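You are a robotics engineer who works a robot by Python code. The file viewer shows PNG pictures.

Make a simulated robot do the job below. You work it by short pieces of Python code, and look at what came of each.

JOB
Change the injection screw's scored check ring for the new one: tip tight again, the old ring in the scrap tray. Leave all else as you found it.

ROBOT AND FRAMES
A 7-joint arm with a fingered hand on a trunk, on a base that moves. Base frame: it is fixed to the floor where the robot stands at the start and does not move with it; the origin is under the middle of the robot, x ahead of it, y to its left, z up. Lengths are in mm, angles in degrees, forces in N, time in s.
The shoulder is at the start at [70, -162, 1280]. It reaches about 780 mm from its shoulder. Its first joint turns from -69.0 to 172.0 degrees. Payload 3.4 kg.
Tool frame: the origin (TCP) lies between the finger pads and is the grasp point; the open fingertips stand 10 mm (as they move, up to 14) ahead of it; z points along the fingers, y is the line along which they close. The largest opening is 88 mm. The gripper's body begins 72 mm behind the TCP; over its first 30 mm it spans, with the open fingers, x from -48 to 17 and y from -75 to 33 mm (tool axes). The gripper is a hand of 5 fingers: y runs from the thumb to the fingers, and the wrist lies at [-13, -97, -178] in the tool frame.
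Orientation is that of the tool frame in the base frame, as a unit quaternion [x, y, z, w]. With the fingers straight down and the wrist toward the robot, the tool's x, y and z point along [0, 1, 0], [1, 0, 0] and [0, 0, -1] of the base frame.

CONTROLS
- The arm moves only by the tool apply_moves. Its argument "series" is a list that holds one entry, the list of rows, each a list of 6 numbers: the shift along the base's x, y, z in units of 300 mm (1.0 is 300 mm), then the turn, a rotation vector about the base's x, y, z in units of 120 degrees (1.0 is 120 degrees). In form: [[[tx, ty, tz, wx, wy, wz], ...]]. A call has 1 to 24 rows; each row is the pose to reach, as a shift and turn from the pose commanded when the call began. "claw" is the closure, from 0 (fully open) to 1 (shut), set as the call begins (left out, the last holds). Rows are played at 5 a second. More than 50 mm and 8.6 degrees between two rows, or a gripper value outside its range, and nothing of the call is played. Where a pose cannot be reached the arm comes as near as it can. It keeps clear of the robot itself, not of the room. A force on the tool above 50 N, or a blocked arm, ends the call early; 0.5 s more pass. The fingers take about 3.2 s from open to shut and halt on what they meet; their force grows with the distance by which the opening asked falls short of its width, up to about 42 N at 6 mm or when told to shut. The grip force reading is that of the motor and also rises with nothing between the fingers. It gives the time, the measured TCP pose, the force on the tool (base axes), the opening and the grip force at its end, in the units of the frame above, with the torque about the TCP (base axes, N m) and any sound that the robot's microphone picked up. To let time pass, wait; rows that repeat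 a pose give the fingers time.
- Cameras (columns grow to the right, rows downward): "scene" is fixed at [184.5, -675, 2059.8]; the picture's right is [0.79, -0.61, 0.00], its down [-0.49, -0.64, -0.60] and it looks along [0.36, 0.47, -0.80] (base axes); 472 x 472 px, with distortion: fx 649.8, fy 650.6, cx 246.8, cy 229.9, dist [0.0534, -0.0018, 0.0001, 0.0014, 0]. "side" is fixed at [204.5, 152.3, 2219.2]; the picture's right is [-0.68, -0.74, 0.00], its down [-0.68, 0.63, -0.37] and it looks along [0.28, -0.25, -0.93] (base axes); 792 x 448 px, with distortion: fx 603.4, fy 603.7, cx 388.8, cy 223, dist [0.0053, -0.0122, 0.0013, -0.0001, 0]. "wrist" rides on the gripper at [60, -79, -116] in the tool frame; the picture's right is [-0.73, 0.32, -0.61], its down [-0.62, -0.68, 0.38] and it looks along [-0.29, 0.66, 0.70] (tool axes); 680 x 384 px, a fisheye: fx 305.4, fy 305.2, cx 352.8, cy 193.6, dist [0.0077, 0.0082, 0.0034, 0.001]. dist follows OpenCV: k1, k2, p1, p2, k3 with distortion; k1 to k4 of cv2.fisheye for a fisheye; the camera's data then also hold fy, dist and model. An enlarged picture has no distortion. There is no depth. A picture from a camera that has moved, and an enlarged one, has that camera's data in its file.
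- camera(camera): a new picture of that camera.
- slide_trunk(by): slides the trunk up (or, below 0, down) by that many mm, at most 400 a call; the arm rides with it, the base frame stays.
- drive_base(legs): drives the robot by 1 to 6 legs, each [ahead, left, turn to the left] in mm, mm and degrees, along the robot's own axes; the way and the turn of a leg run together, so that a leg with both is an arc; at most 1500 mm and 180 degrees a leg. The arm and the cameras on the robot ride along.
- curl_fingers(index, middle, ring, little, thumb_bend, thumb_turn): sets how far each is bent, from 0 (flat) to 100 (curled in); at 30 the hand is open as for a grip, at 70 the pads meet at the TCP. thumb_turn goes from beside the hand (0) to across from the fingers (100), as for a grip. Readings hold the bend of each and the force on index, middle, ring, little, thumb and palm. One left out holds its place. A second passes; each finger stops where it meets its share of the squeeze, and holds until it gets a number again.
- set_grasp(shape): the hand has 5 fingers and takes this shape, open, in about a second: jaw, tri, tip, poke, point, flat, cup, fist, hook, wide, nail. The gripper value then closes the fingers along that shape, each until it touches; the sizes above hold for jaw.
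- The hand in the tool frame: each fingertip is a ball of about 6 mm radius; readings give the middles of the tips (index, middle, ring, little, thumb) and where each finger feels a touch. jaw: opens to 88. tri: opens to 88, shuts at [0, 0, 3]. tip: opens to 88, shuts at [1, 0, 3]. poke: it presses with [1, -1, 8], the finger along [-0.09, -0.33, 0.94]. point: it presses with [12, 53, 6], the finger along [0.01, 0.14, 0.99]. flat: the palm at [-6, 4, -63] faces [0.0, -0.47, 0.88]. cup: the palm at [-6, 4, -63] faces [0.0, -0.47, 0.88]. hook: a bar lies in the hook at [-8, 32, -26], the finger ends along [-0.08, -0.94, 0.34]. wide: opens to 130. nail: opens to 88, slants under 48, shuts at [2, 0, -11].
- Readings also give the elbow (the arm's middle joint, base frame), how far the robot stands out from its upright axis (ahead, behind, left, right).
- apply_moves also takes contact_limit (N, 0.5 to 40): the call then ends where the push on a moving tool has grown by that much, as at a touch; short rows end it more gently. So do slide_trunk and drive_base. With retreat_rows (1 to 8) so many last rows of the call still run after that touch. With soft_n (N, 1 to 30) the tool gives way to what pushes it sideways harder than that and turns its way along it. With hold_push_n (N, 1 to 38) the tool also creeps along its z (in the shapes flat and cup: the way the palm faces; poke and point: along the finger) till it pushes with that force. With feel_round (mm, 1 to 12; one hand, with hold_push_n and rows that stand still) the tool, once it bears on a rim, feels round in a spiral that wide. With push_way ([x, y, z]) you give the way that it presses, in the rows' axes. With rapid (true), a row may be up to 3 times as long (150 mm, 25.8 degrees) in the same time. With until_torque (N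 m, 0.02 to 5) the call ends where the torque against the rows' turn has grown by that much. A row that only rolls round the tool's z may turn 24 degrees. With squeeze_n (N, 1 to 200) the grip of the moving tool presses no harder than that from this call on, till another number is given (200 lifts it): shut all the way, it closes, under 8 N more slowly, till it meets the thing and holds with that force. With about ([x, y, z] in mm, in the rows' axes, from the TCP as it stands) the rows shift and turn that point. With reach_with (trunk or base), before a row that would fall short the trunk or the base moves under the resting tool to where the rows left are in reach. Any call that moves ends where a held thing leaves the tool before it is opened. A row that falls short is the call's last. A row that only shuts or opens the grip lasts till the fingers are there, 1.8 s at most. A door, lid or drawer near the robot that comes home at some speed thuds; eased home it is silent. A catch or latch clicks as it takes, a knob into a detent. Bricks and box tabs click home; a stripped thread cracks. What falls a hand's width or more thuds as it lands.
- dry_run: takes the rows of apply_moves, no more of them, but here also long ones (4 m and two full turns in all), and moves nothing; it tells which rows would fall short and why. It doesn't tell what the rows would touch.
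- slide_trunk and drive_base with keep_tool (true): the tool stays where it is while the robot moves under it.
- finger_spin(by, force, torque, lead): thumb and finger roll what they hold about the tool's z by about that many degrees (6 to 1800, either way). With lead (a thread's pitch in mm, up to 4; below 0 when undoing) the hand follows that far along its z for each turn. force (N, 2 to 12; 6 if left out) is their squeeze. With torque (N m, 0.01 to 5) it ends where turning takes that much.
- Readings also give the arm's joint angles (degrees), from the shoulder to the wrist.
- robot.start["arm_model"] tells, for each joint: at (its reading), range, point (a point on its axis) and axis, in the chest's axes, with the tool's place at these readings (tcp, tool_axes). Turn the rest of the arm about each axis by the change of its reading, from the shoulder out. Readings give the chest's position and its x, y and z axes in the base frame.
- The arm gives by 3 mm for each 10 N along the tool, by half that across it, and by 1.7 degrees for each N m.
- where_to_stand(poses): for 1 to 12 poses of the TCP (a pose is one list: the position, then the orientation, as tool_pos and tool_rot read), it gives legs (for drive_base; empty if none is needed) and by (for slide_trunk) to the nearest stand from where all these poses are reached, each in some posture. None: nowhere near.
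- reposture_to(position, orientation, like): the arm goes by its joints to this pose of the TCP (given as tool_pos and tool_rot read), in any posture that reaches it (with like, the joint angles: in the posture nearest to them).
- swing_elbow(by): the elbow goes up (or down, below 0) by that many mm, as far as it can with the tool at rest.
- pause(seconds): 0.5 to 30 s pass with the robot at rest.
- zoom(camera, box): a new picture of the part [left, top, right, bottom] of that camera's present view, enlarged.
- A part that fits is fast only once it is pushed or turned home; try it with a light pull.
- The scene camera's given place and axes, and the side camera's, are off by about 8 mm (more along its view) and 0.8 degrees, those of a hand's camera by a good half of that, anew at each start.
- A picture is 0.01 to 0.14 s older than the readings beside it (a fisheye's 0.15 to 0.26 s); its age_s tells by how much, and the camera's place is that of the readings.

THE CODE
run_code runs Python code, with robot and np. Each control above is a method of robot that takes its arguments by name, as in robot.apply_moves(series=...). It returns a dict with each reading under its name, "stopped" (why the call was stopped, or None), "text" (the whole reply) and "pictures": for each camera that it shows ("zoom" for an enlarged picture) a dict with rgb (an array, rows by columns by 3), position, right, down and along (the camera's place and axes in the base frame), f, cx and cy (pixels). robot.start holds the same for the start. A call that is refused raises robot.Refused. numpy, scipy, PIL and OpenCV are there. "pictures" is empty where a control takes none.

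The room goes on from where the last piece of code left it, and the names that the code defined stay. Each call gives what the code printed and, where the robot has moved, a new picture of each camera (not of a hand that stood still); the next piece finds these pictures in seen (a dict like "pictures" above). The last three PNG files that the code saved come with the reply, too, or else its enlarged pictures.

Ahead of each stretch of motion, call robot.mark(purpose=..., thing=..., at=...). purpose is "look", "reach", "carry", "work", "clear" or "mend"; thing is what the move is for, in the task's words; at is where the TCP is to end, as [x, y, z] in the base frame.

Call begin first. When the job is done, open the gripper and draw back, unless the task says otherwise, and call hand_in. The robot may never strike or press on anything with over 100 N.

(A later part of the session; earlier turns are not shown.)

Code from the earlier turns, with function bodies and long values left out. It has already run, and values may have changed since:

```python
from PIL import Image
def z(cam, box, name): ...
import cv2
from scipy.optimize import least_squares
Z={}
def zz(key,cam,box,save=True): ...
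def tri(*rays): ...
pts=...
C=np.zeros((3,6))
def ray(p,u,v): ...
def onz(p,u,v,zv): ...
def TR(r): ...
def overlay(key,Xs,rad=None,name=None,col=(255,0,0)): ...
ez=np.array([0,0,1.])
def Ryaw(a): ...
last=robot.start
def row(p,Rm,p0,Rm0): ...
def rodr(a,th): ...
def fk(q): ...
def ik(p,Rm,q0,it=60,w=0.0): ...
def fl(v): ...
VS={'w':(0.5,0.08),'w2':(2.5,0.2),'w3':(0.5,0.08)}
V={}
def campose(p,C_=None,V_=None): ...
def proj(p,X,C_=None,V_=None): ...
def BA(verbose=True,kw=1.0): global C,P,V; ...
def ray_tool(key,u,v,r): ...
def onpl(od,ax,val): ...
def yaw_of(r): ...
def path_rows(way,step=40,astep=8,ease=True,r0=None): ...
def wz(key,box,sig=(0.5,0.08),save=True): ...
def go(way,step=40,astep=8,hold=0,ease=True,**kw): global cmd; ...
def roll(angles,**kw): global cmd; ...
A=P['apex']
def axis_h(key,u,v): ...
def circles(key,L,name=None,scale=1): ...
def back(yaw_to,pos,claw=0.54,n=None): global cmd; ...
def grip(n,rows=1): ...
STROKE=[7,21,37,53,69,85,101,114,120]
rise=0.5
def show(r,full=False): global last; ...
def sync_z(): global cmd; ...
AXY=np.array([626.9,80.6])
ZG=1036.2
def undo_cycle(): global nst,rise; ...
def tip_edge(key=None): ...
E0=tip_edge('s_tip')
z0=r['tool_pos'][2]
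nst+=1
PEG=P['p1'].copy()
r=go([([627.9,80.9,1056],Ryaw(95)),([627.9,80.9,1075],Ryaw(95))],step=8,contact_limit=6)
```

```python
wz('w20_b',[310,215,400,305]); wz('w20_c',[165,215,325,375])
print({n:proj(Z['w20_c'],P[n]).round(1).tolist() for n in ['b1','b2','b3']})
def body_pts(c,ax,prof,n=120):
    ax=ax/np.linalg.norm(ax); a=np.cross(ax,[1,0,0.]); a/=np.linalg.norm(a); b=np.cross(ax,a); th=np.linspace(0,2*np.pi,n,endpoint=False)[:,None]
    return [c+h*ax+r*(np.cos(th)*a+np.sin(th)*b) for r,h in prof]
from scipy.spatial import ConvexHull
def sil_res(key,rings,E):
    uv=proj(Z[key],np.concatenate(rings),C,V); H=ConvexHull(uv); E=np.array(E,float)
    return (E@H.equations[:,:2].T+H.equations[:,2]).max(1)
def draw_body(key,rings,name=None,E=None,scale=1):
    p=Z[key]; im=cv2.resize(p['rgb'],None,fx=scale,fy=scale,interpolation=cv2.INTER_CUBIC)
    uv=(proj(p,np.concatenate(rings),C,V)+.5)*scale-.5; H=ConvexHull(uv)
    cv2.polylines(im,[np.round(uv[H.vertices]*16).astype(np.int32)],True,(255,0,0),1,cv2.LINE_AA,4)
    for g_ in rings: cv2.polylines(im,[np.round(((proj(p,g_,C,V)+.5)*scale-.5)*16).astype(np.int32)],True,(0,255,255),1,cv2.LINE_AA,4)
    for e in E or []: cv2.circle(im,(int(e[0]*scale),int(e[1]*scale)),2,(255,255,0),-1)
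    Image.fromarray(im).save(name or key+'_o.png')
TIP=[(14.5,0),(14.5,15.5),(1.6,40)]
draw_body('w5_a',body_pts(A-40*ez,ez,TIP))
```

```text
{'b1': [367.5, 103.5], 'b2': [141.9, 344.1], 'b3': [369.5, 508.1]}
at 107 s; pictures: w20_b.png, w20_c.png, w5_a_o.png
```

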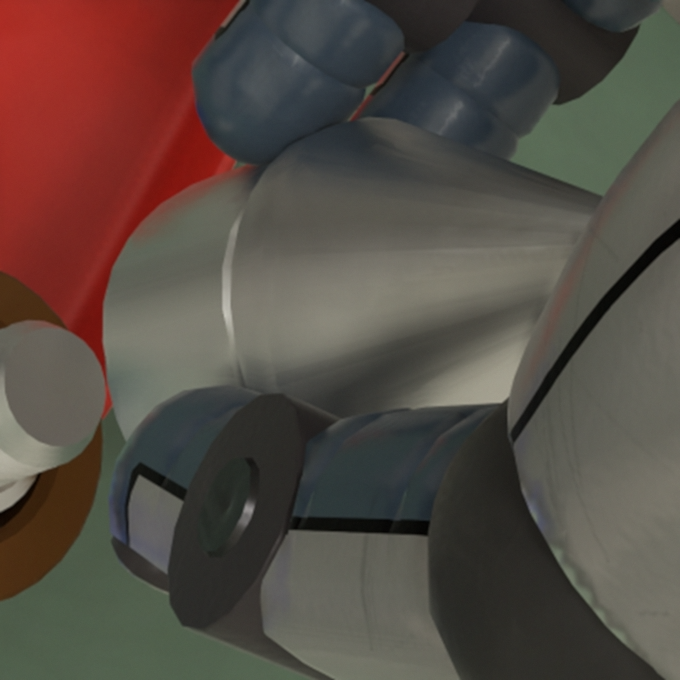

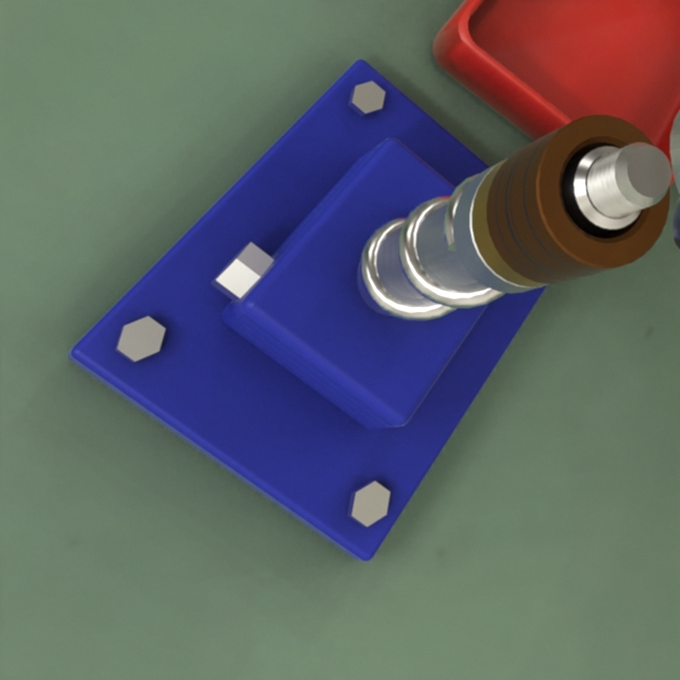

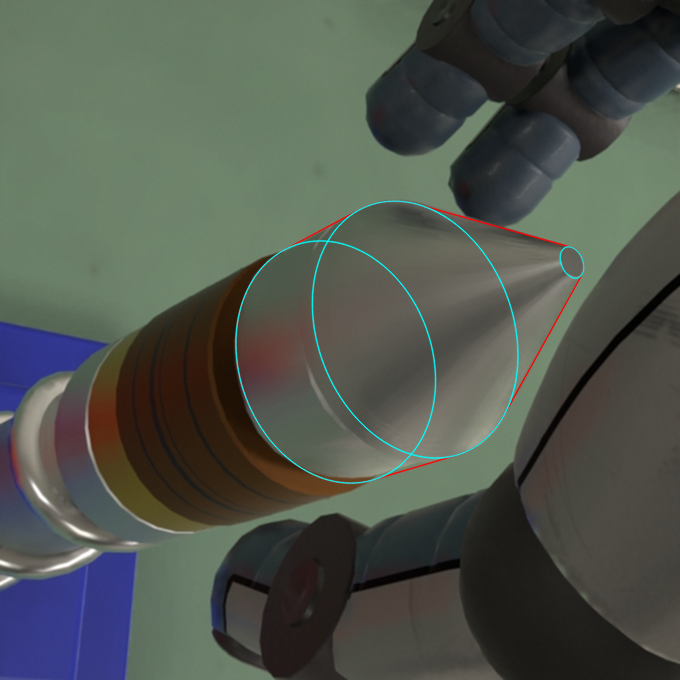

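```python
TIP=[(14.4,0),(14.5,14.6),(1.6,40)]
for n,u,v in [('b1',368.5,97),('b2',142.5,339),('b3',372,503)]: pts[n].append(('w20_c',u,v))
VS['w20']=(0.8,0.15)
for k in list(VS):
    if k not in ('w','w2','w3','w4','w5','w7','w20'): del VS[k]
BA(False,0.2); A=P['apex']
print('stud top',axis_h('w20_a',297,342),'ring top',axis_h('w20_a',241,364))
def curve_res(key,ring,E):
    uv=proj(Z[key],ring,C,V); H=ConvexHull(uv); E=np.array(E,float)
    return (E@H.equations[:,:2].T+H.equations[:,2]).max(1)
def fit_body(prof,sil,curves,tool,x0,ptsobs=[],prior=None):
    t,R=tool
    def mk(x):
        ax=R@np.array([np.tan(np.radians(x[3])),np.tan(np.radians(x[4])),-1]); return t+R@x[:3],ax/np.linalg.norm(ax)
    def res(x):
        c,ax=mk(x); rg=body_pts(c,ax,prof); r=[sil_res(k,rg,E)*w for k,E,w in sil]+[curve_res(k,rg[i],E)*w for k,i,E,w in curves]
        r+=[(proj(Z[k],c+h*ax,C,V)-uv)*w for k,h,uv,w in ptsobs]
        r.append((x-x0)/(prior if prior is not None else np.array([3,3,3,15,15])))
        return np.concatenate(r)
    s=least_squares(res,np.array(x0,float)+1e-3,diff_step=None); sd=np.sqrt(np.diag(np.linalg.inv(s.jac.T@s.jac)))
    print('fit',s.x.round(2),'sd',sd.round(2),'rms',np.sqrt(np.mean(s.fun**2)).round(2)); return s.x,mk(s.x)
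E1=[(122,432),(108,380),(104,330),(110,280),(127,240),(160,206),(200,184),(310,133),(350,120),(385,118),(430,130),(520,163),(590,191)]
E2=[(240,218),(230,260),(227,300),(233,350)]
E3=[(366,178),(364,195),(352,213),(335,226)]
x,(c,ax)=fit_body(TIP,[('w20_b',E1,0.7),('d20',E3,0.2)],[('w20_b',1,E2,0.5)],TR(last),[0,0,10,0,0])
draw_body('w20_b',body_pts(c,ax,TIP),E=E1+E2); draw_body('d20',body_pts(c,ax,TIP),E=E3,scale=2)
circles('w20_a',[(A-30*ez,5),(A-31*ez,6),(A-40*ez,7),(A-41*ez,8.5),(A-45*ez,15),(A-45*ez,9.5)])
```

```text
cost 36.9557578769261 n 241
[[ -2.02   0.57 -15.46   0.29  -0.03   0.  ]
 [ -0.89  -1.76   3.82   0.5    0.19   0.02]
 [ -1.87  -2.32  -2.54  -0.02   0.3    0.31]]
[[2.8  3.08 2.56 0.13 0.12 0.11]
 [2.79 2.54 2.38 0.11 0.11 0.11]
 [0.91 0.72 1.19 0.1  0.1  0.1 ]]
{'w': [0.22, -0.27, -0.07, 0.0, 0.08, 0.11], 'w2': [1.86, -0.56, 0.54, -0.1, 0.12, -0.04], 'w3': [0.85, 0.44, 0.69, 0.05, 0.13, -0.03], 'w4': [-0.58, -0.17, -0.2, 0.02, 0.06, -0.03], 'w5': [0.01, -0.22, -0.93, 0.05, -0.21, -0.12], 'w7': [-0.75, -0.79, -0.32, 0.04, -0.12, 0.15], 'w20': [-0.56, 0.77, 0.87, -0.16, -0.01, 0.05]}
apex [ 629.4   82.3 1065.8] [0.6 0.6 1.4] [('s_screw', [0.3, 0.2]), ('d_screw', [-0.2, 0.3]), ('w3_a', [0.2, 0.2]), ('w4_a', [-0.4, -0.0]), ('w5_a', [0.1, -0.1])]
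p1 [575.7 -57.  873.3] [0.6 0.6 1.6] [('s_rack', [0.0, -0.0]), ('d_rack', [0.8, -0.8]), ('w_b', [-0.3, 0.0]), ('w2_b', [0.2, -0.3]), ('w5_c', [-1.4, -0.1]), ('w7_c', [-0.5, -0.6])]
ring [ 566.9 -237.8  891.7] [0.8 0.7 1.6] [('s_rack', [-0.5, 0.6]), ('d_rack', [-0.5, 0.6]), ('w_b', [0.8, -0.2]), ('w2_b', [-0.3, -0.0]), ('w5_d', [0.9, -0.8])]
[('w_fi', [4.0, 9.0]), ('w_fi', [4.0, -0.0]), ('w_fi', [5.0, 5.0]), ('w_th', [8.0, -11.0]), ('d_hand', [7.0, 4.0]), ('d_hand', [-1.0, 0.0]), ('s5_h', [-0.0, 4.0]), ('s5_h', [-3.0, -1.0]), ('w5_a', [20.0, 11.0]), ('w5_a', [15.0, 10.0])]
stud top (array([ 629.21341504,   82.44000804, 1038.26581133]), [0.3, 0.3]) ring top (array([ 629.1781555 ,   82.46331079, 1020.83851805]), [0.3, 0.3])
fit [-4.55 -2.38  8.69 -1.3  -1.72] sd [0.28 0.44 0.7  0.29 0.37] rms 1.48
at 107 s; pictures: w20_b_o.png, d20_o.png, w20_a_o.png
```

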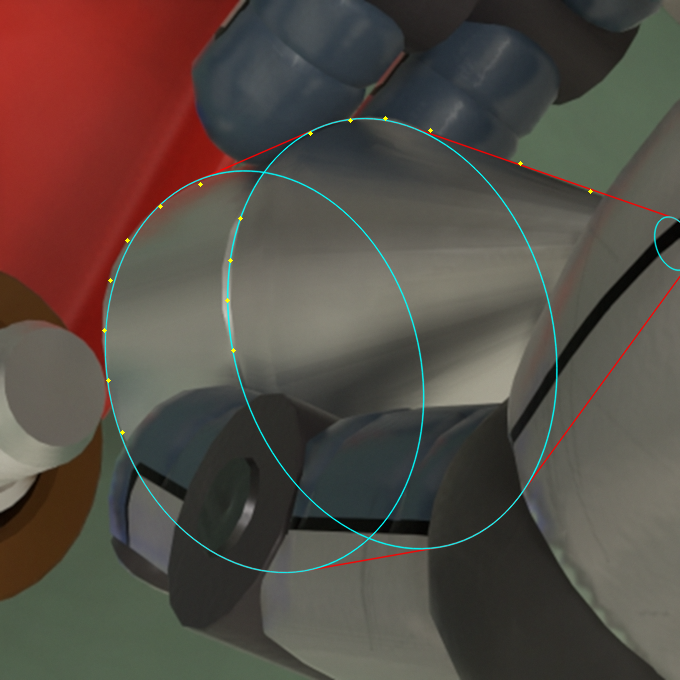

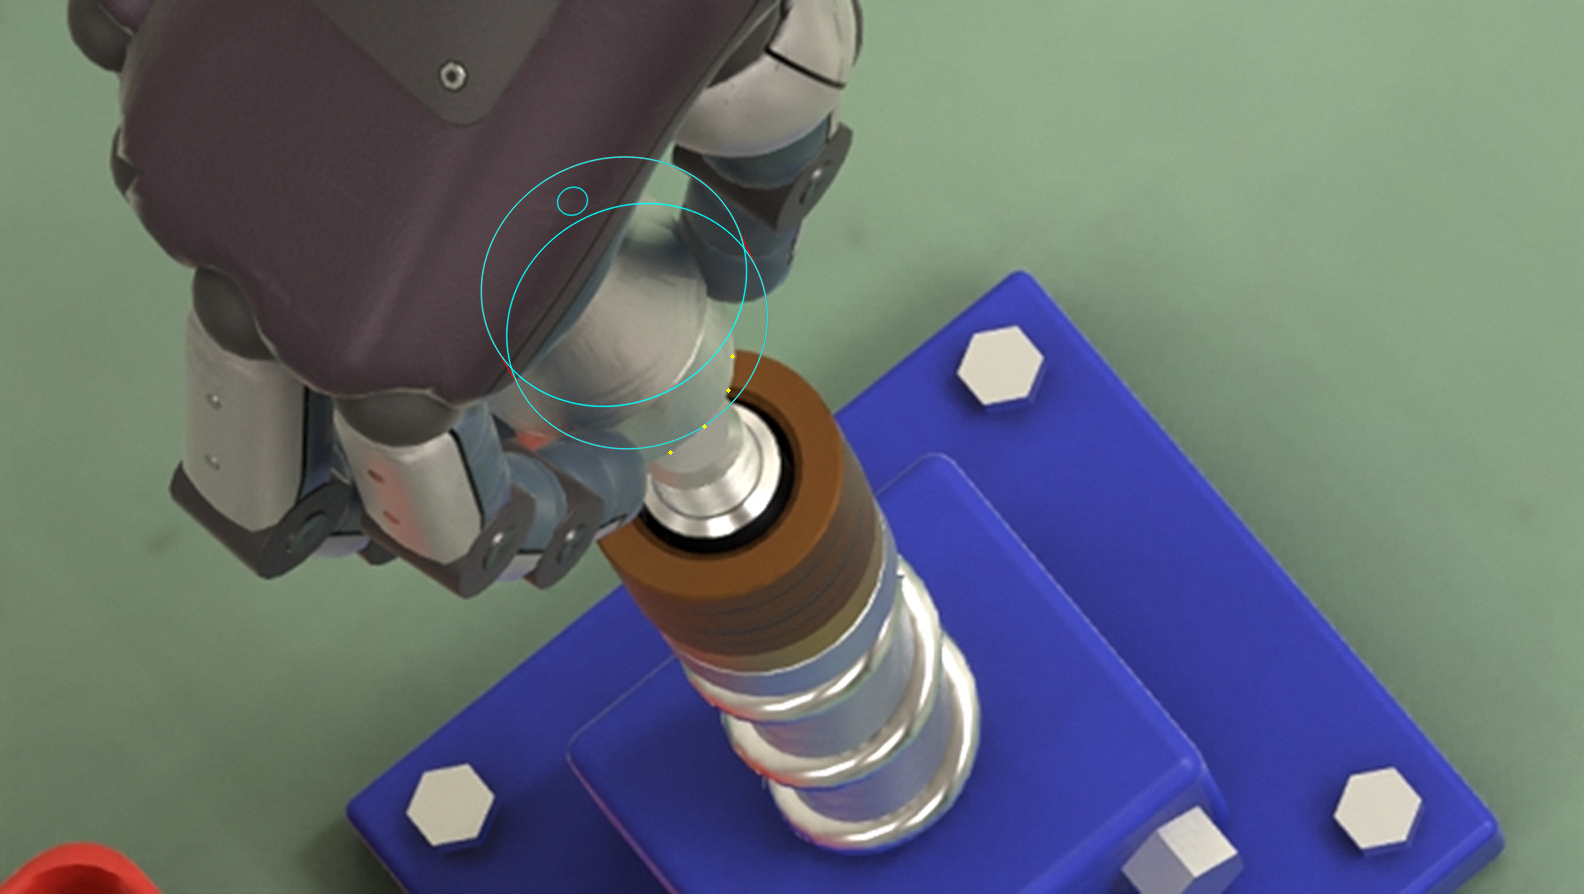

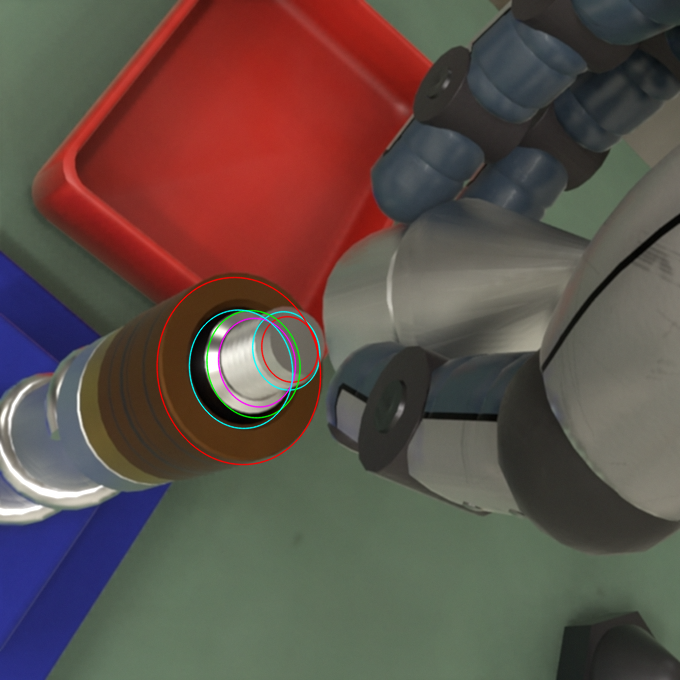

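```python
TIP=[(13.9,0),(14.5,14.6),(1.6,40),(14.5,0.8)]
E3=[(367,170),(364,195),(352,213),(335,226)]
E4=[(351,152),(348,170),(339,187),(325,200),(310,207)]
x,(c,ax)=fit_body(TIP,[('w20_b',E1,0.4),('d20',E3,0.4)],[('w20_b',1,E2,0.3),('d20',1,E4,0.4)],TR(last),[-2,1,11,-5,0],prior=np.array([5,5,5,20,20]))
draw_body('w20_b',body_pts(c,ax,TIP)[:3],E=E1+E2); draw_body('d20',body_pts(c,ax,TIP)[:3],E=E3+E4,scale=2)
print(last['text'])
```

```text
fit [-6.34  0.68 14.34 -2.98  0.87] sd [0.23 0.35 0.54 0.5  0.54] rms 1.62
time_s: 107.3
tool_pos: [627.8, 82.0, 1074.5]
tool_rot: [-0.044, 0.999, 0.0, 0.001]
wrist_force: [-0.1, -0.4, -1.5]
wrist_torque: [0.01, -0.02, 0.02]
grip_width: 20.8
grip_force: 10.0
shape: tri
bend: [65.0, 58.0, 100.0, 100.0, 60.0, 100.0]
finger forces: [1.1, 7.9, 0.0, 0.0, 8.5, 0.0]
fingertips: [[8.8, 13.2, 3.0], [-7.4, 19.6, 4.1], [-21.0, -3.9, -54.3], [-30.6, -4.9, -58.7], [0.0, -16.0, 2.0]]
touch: [[4.0, 10.8, 2.7], [-6.7, 15.1, 3.4], -, -, [-0.5, -11.3, 1.7]]
joint angles: [88.5, 30.7, -92.8, 62.0, 125.1, -71.3, -70.8]
elbow: [410.2, -125.6, 1269.8]
joints allow a turn about the tool's z of: [180.0, -10.0]
trunk travel left (down, up): [-766.0, 174.0]
robot x, y, heading: [56.3, 167.8, 0.2]
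stands out: [637.0, 261.0, 261.0, 361.0]
chest position: [61.6, 169.3, 1279.2]
chest axes: [[1.0, 0.0016, -0.0014], [-0.0016, 1.0, 0.0015], [0.0014, -0.0015, 1.0]]
at 107 s; pictures: w20_b_o.png, d20_o.png
```

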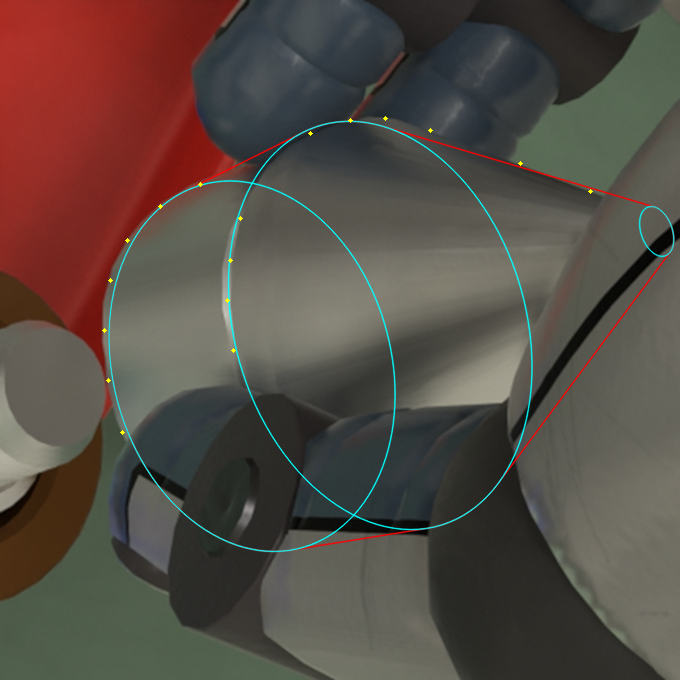

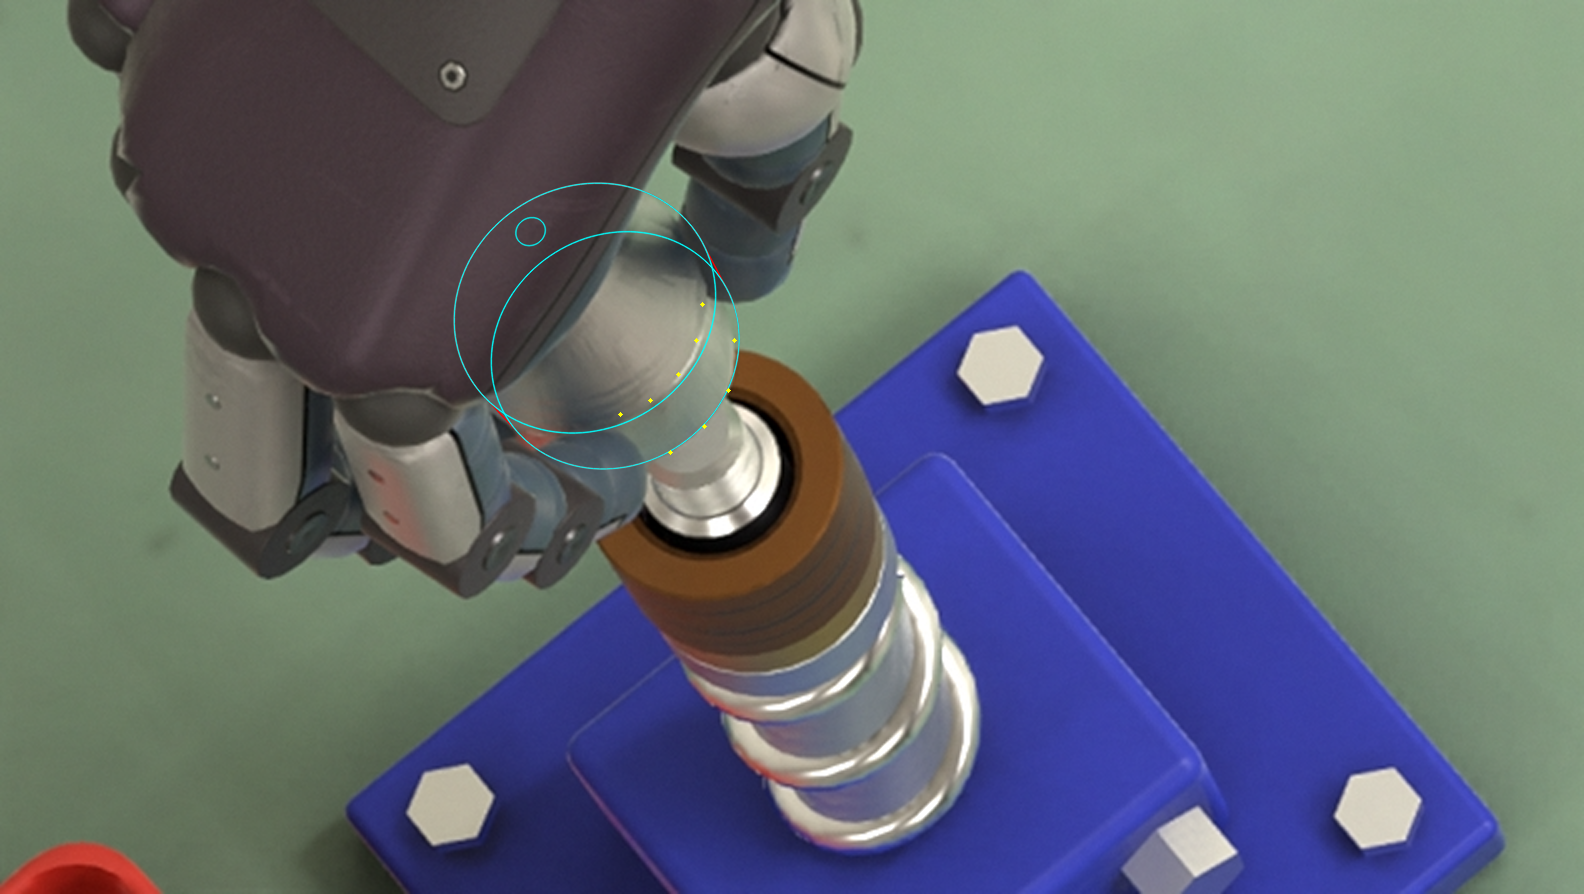

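```python
wz('w21_a',[270,180,410,320])
r=robot.camera(camera='wrist'); print(r['text'])
wz('w21_b',[310,215,400,305],save=False)
print(np.abs(Z['w21_b']['rgb'].astype(float)-Z['w20_b']['rgb']).mean())
Image.fromarray(((Z['w21_a']['rgb'].astype(float)+Z['w17_a']['rgb'])/2).astype(np.uint8)).save('blend.png')
zz('d21','side',[255,263,285,293])
```

```text
taken
6.951176470588235
at 107 s; pictures: w21_a.png, blend.png, d21.png
```

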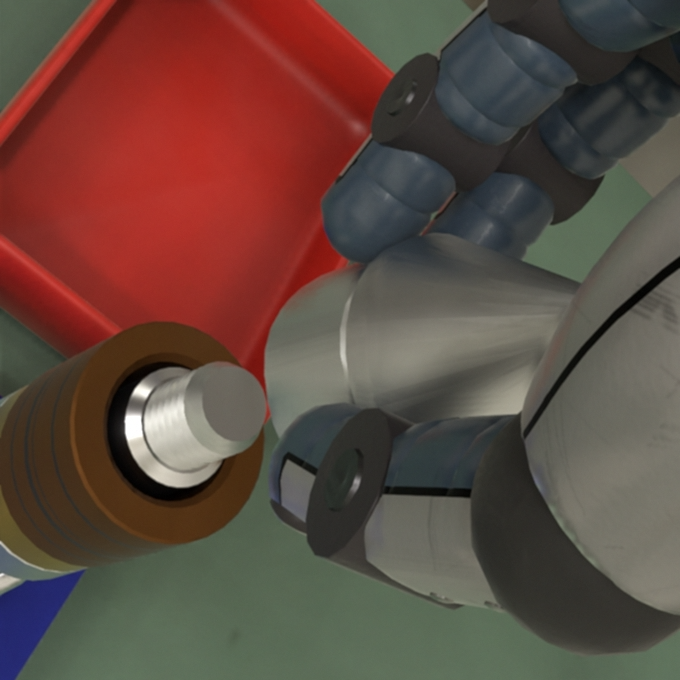

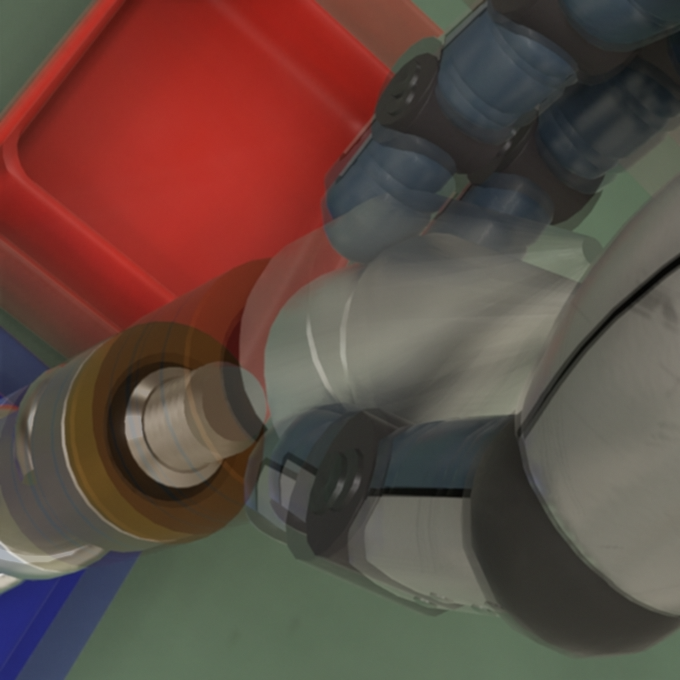

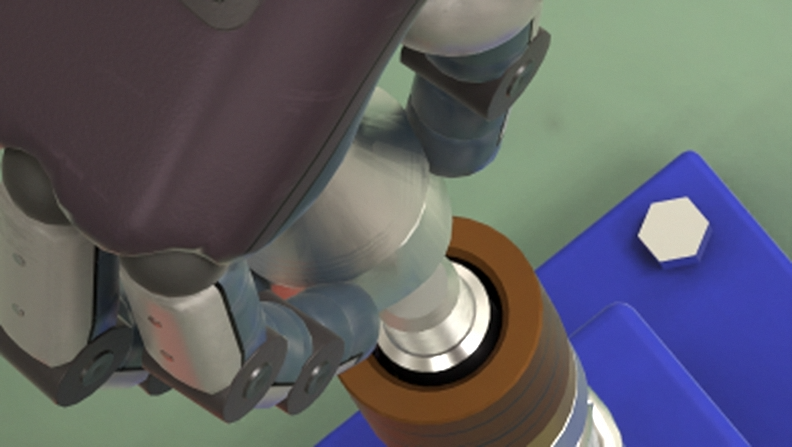

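```python
print(Z['w20_b']['age_s'],Z['w21_b']['age_s'],Z['d20']['age_s'],Z['d21']['age_s'])
Image.fromarray(np.concatenate([Z['w20_b']['rgb'],Z['w21_b']['rgb']],1)).save('cmp.png')
print({k:v for k,v in r.items() if k!='pictures'})
```

```text
0.197 0.197 0.129 0.129
{'stopped': None, 'text': 'taken', 'taken': ''}
at 107 s; pictures: cmp.png
```

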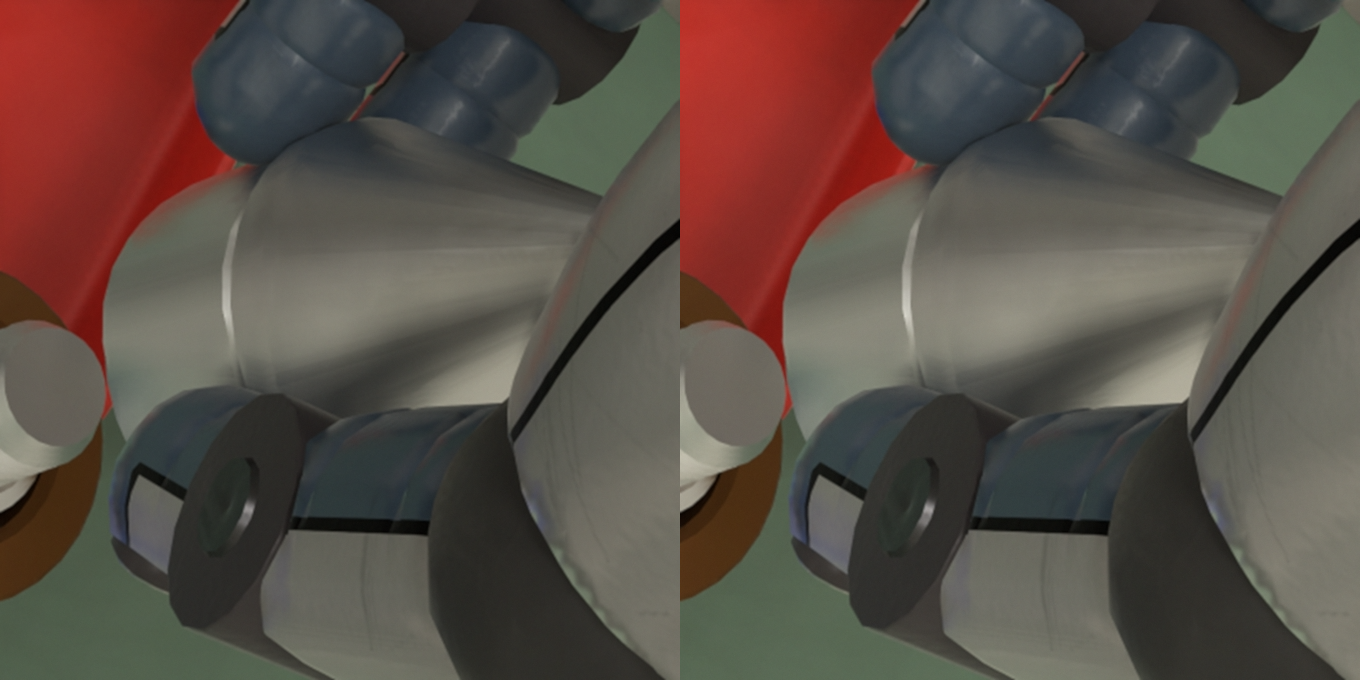

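```python
PEG=P['p1'].copy()
r=go([([600,0,1068],Ryaw(66)),([588,-30,1040],Ryaw(56))],step=35,claw=0.8)
print(r['bend'],r['finger forces'],r['fingertips'])
wz('w22_a',[270,180,410,320])
```

```text
t=108.9 stop=None pos=[585.3, -28.8, 1039.0] yaw=55.9 tilt=[-0.2  0.3] F=[0.3, 0.8, -0.5] T=[-0.02, 0.01, 0.02] w=20.7 gf=9.9 touch: [[4.6, 9.2, 2.9], [-6.3, 14.8, 3.0], -, -, [-0.9, -12.0, 1.9]]
[65.0, 58.0, 100.0, 100.0, 60.0, 100.0] [1.2, 7.9, 0.0, 0.1, 8.5, 0.0] [[8.8, 13.2, 3.0], [-7.4, 19.6, 4.1], [-21.0, -3.9, -54.3], [-30.6, -4.9, -58.7], [0.0, -16.0, 2.0]]
at 109 s; pictures: scene, wrist, side, w22_a.png
```

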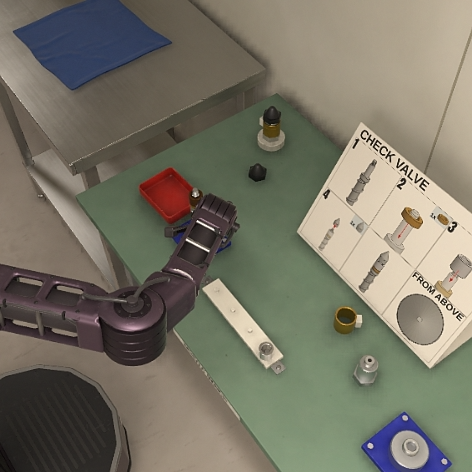

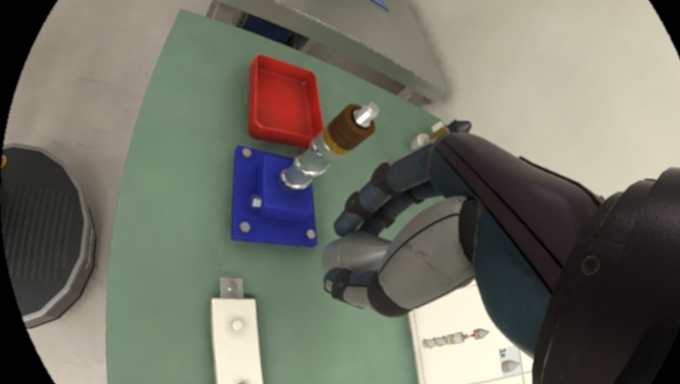

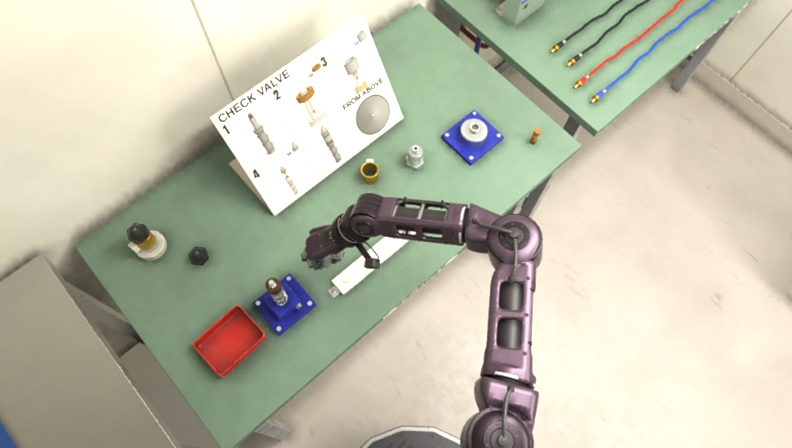

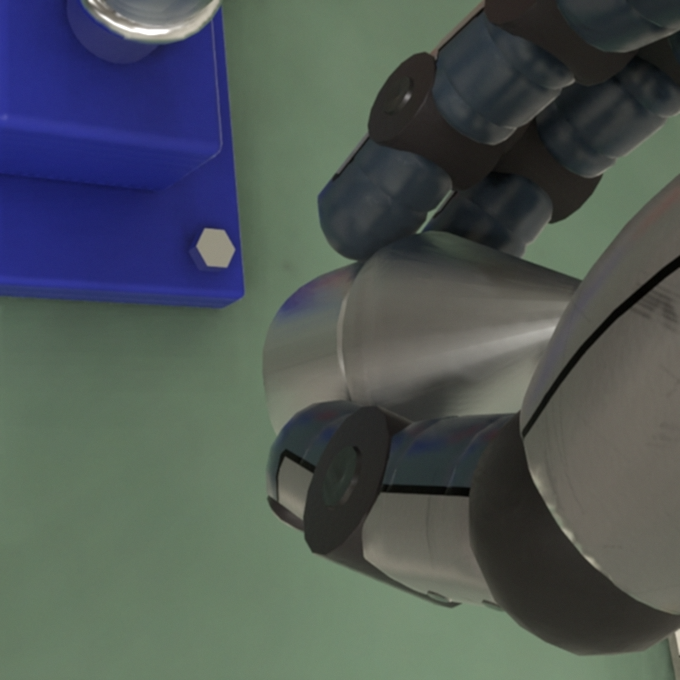

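```python
YP=12; off=np.array([-5,0.5,12.])
tgt=PEG+[0,0,13]-Ryaw(YP)@off; print(tgt)
r=go([(tgt+[0,0,15],Ryaw(YP+2)),(tgt,Ryaw(YP))],step=28)
wz('w23_a',[280,205,400,325]); zz('s23','scene',[195,260,245,310]); zz('d23','side',[325,255,375,300])
```

```text
[574.12171562 -52.25772002 898.29753127]
t=110.8 stop=None pos=[573.2, -52.8, 897.9] yaw=12.0 tilt=[0. 0.] F=[0.4, -0.7, -1.2] T=[-0.01, 0.02, -0.03] w=20.8 gf=10.3 touch: [[4.2, 9.8, 3.4], [-5.8, 15.6, 2.8], -, -, [-1.3, -12.0, 2.3]]
at 111 s; pictures: scene, wrist, side, w23_a.png, s23.png, d23.png
```

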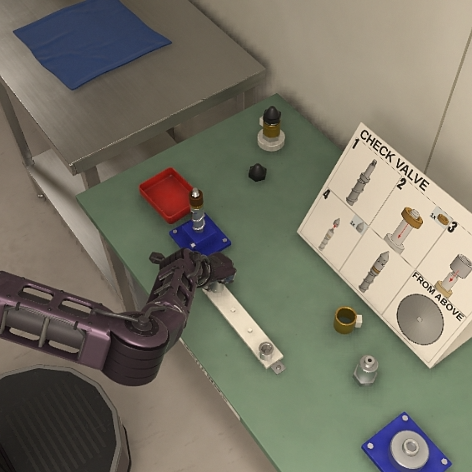

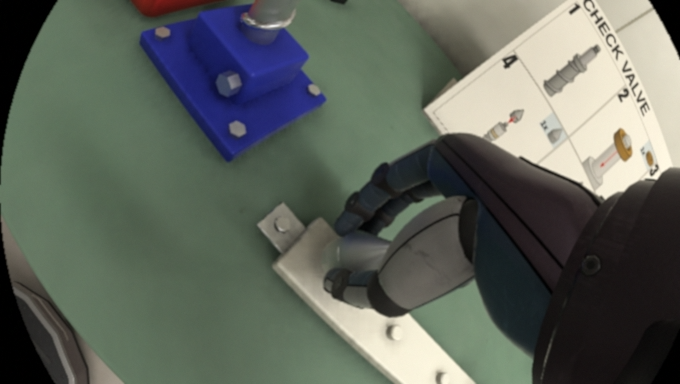

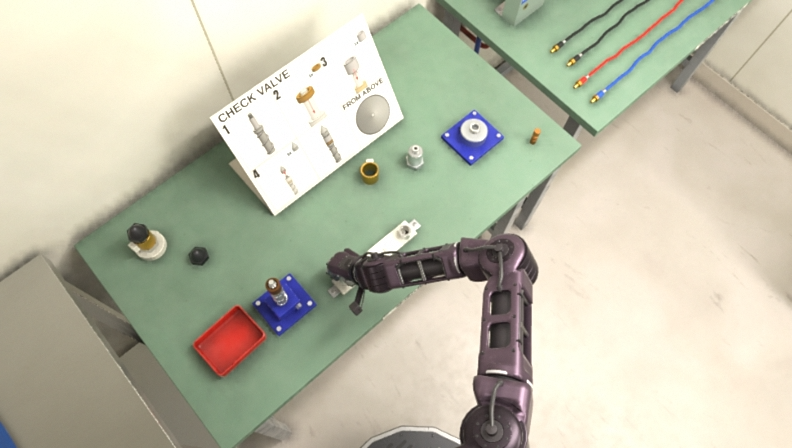

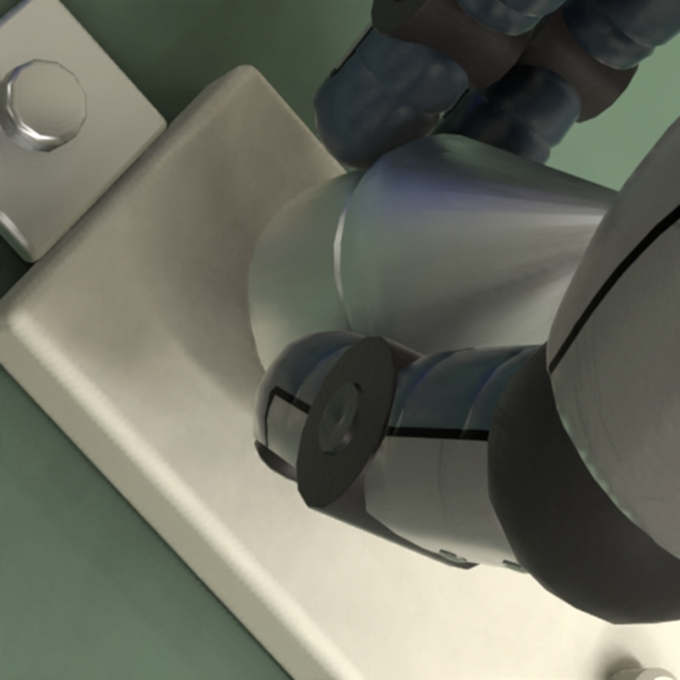

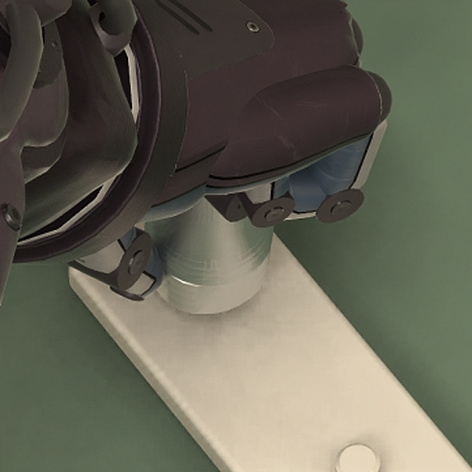

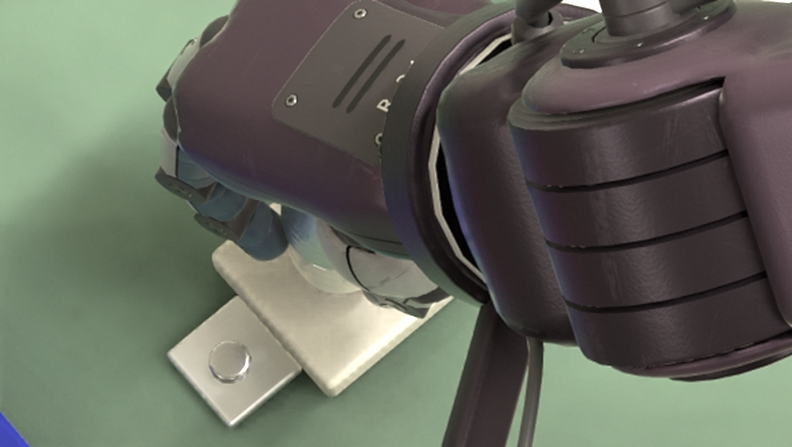

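```python
wz('w23_b',[375,304,455,384]); wz('w23_c',[220,60,330,170]); zz('s23b','scene',[204,275,234,305])
for k in ['w23_a','w23_b','w23_c']: print({n:proj(Z[k],P[n]).round(1).tolist() for n in ['r1','p2','p3','b2','b3']})
```

```text
{'r1': [47.0, 110.3], 'p2': [657.4, 726.2], 'p3': [969.2, 1078.1], 'b2': [-220.0, -405.7], 'b3': [204.9, -612.2]}
{'r1': [-526.8, -499.6], 'p2': [184.8, 218.5], 'p3': [548.4, 628.8], 'b2': [-838.2, -1101.2], 'b3': [-342.7, -1341.9]}
{'r1': [427.0, 977.6], 'p2': [1048.4, 1604.6], 'p3': [1365.8, 1962.9], 'b2': [155.2, 452.3], 'b3': [587.7, 242.2]}
at 111 s; pictures: w23_b.png, w23_c.png, s23b.png
```

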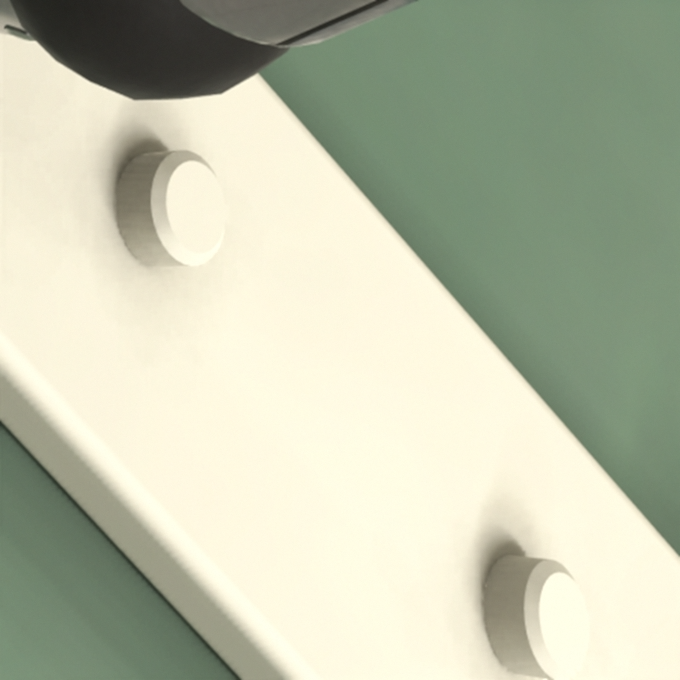

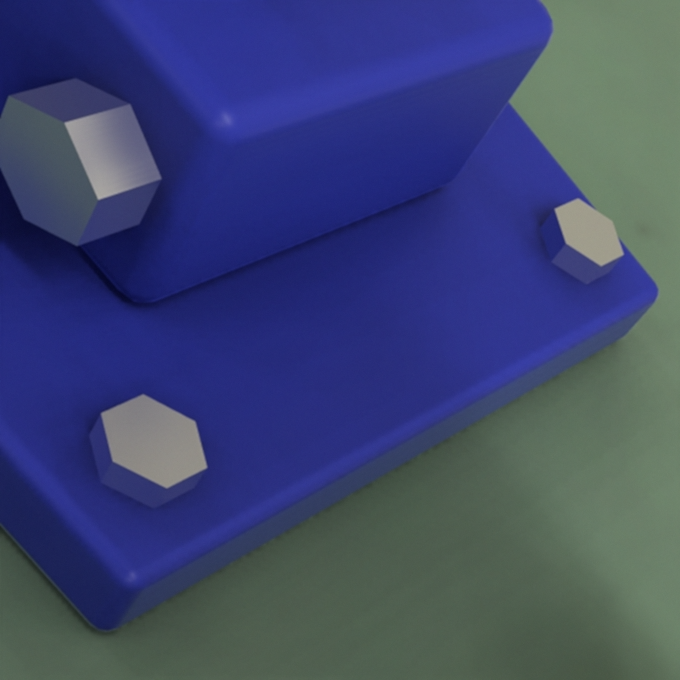

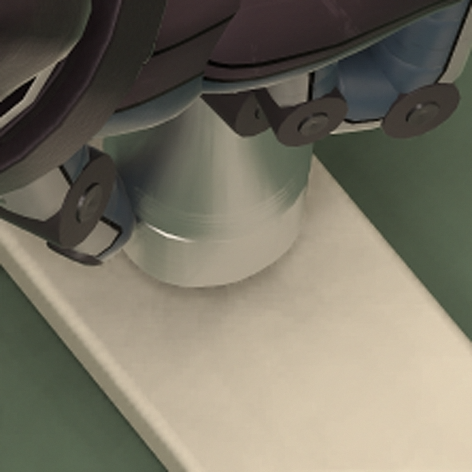

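```python
pts['r1'].append(('w23_a',50,101)); pts['p2'].append(('w23_b',195,207)); pts['p3'].append(('w23_b',564,617))
pts['b2'].append(('w23_c',154.5,441.5)); pts['b3'].append(('w23_c',589,232))
for k in 'abc': Z['w23_'+k]['sig']=1.8
for k in ['w21','w22']: VS.pop(k,None)
VS['w23']=(0.8,0.15)
BA(False,0.2); A=P['apex']; PEG=P['p1']
E1=[(260,360),(250,320),(248,280),(256,243),(275,213),(300,193),(400,146),(430,135),(460,135),(500,148),(560,170),(610,189)]
E2=[(345,208),(339,235),(337,265),(342,295)]
E5=[(135,260),(160,280),(200,288),(240,281),(275,260),(297,233),(308,180)]
E6=[(150,228),(175,237),(200,241)]
E7=[(291,263),(303,280),(322,290),(345,294)]
x,(c,ax)=fit_body(TIP,[('w23_a',E1,0.4),('s23b',E5,0.5),('d23',E7,0.3)],[('w23_a',1,E2,0.3),('s23b',1,E6,0.4)],TR(last),[-5,1,12,-3,0],prior=np.array([5,5,5,20,20]))
print('bottom centre',c.round(1),'axis',ax.round(3),'to peg',(PEG-c).round(1))
draw_body('w23_a',body_pts(c,ax,TIP)[:3],E=E1+E2); draw_body('s23b',body_pts(c,ax,TIP)[:3],E=E5+E6); draw_body('d23',body_pts(c,ax,TIP)[:3],E=E7)
```

```text
cost 40.212789729571746 n 257
[[ -1.81   0.87 -14.66   0.31  -0.05   0.  ]
 [ -0.55  -1.81   4.34   0.5    0.17   0.02]
 [ -1.81  -2.19  -2.52  -0.02   0.3    0.36]]
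[[2.8  3.04 2.46 0.13 0.12 0.11]
 [2.75 2.5  2.3  0.1  0.11 0.11]
 [0.9  0.7  1.17 0.1  0.09 0.1 ]]
{'w': [0.07, -0.46, -0.02, 0.02, 0.09, 0.07], 'w2': [1.83, -0.83, 0.49, -0.09, 0.12, -0.08], 'w3': [0.88, 0.39, 0.65, 0.05, 0.14, -0.05], 'w4': [-0.54, -0.21, -0.24, 0.02, 0.06, -0.05], 'w5': [0.12, -0.31, -1.13, 0.06, -0.2, -0.16], 'w7': [-0.61, -0.89, -0.45, 0.05, -0.12, 0.14], 'w20': [-0.49, 0.7, 0.81, -0.15, 0.0, 0.05], 'w23': [-0.22, 0.75, 0.48, -0.07, -0.05, 0.22]}
apex [ 629.3   82.2 1066. ] [0.6 0.6 1.4] [('s_screw', [0.3, 0.2]), ('d_screw', [-0.2, 0.3]), ('w3_a', [0.2, 0.1]), ('w4_a', [-0.4, -0.0]), ('w5_a', [0.1, -0.1])]
p1 [575.6 -56.9 873.7] [0.6 0.6 1.5] [('s_rack', [-0.0, -0.1]), ('d_rack', [0.8, -0.8]), ('w_b', [-0.3, -0.0]), ('w2_b', [0.2, -0.3]), ('w5_c', [-1.4, -0.1]), ('w7_c', [-0.5, -0.3])]
ring [ 566.9 -237.6  892.1] [0.8 0.7 1.6] [('s_rack', [-0.5, 0.6]), ('d_rack', [-0.4, 0.6]), ('w_b', [0.8, -0.2]), ('w2_b', [-0.3, -0.0]), ('w5_d', [0.9, -0.9])]
[('w_fi', [4.0, 8.0]), ('w_fi', [3.0, -2.0]), ('w_fi', [5.0, 4.0]), ('w_th', [8.0, -12.0]), ('d_hand', [7.0, 4.0]), ('d_hand', [-0.0, 0.0]), ('s5_h', [0.0, 4.0]), ('s5_h', [-3.0, -1.0]), ('w5_a', [20.0, 10.0]), ('w5_a', [14.0, 9.0])]
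fit [-4.73  2.56 17.82 -3.15  0.74] sd [0.15 0.2  0.24 0.7  0.62] rms 1.37
bottom centre [576.7 -56.9 880.1] axis [ 0.024 -0.051  0.998] to peg [-1.1 -0.1 -6.4]
at 111 s; pictures: w23_a_o.png, s23b_o.png, d23_o.png
```

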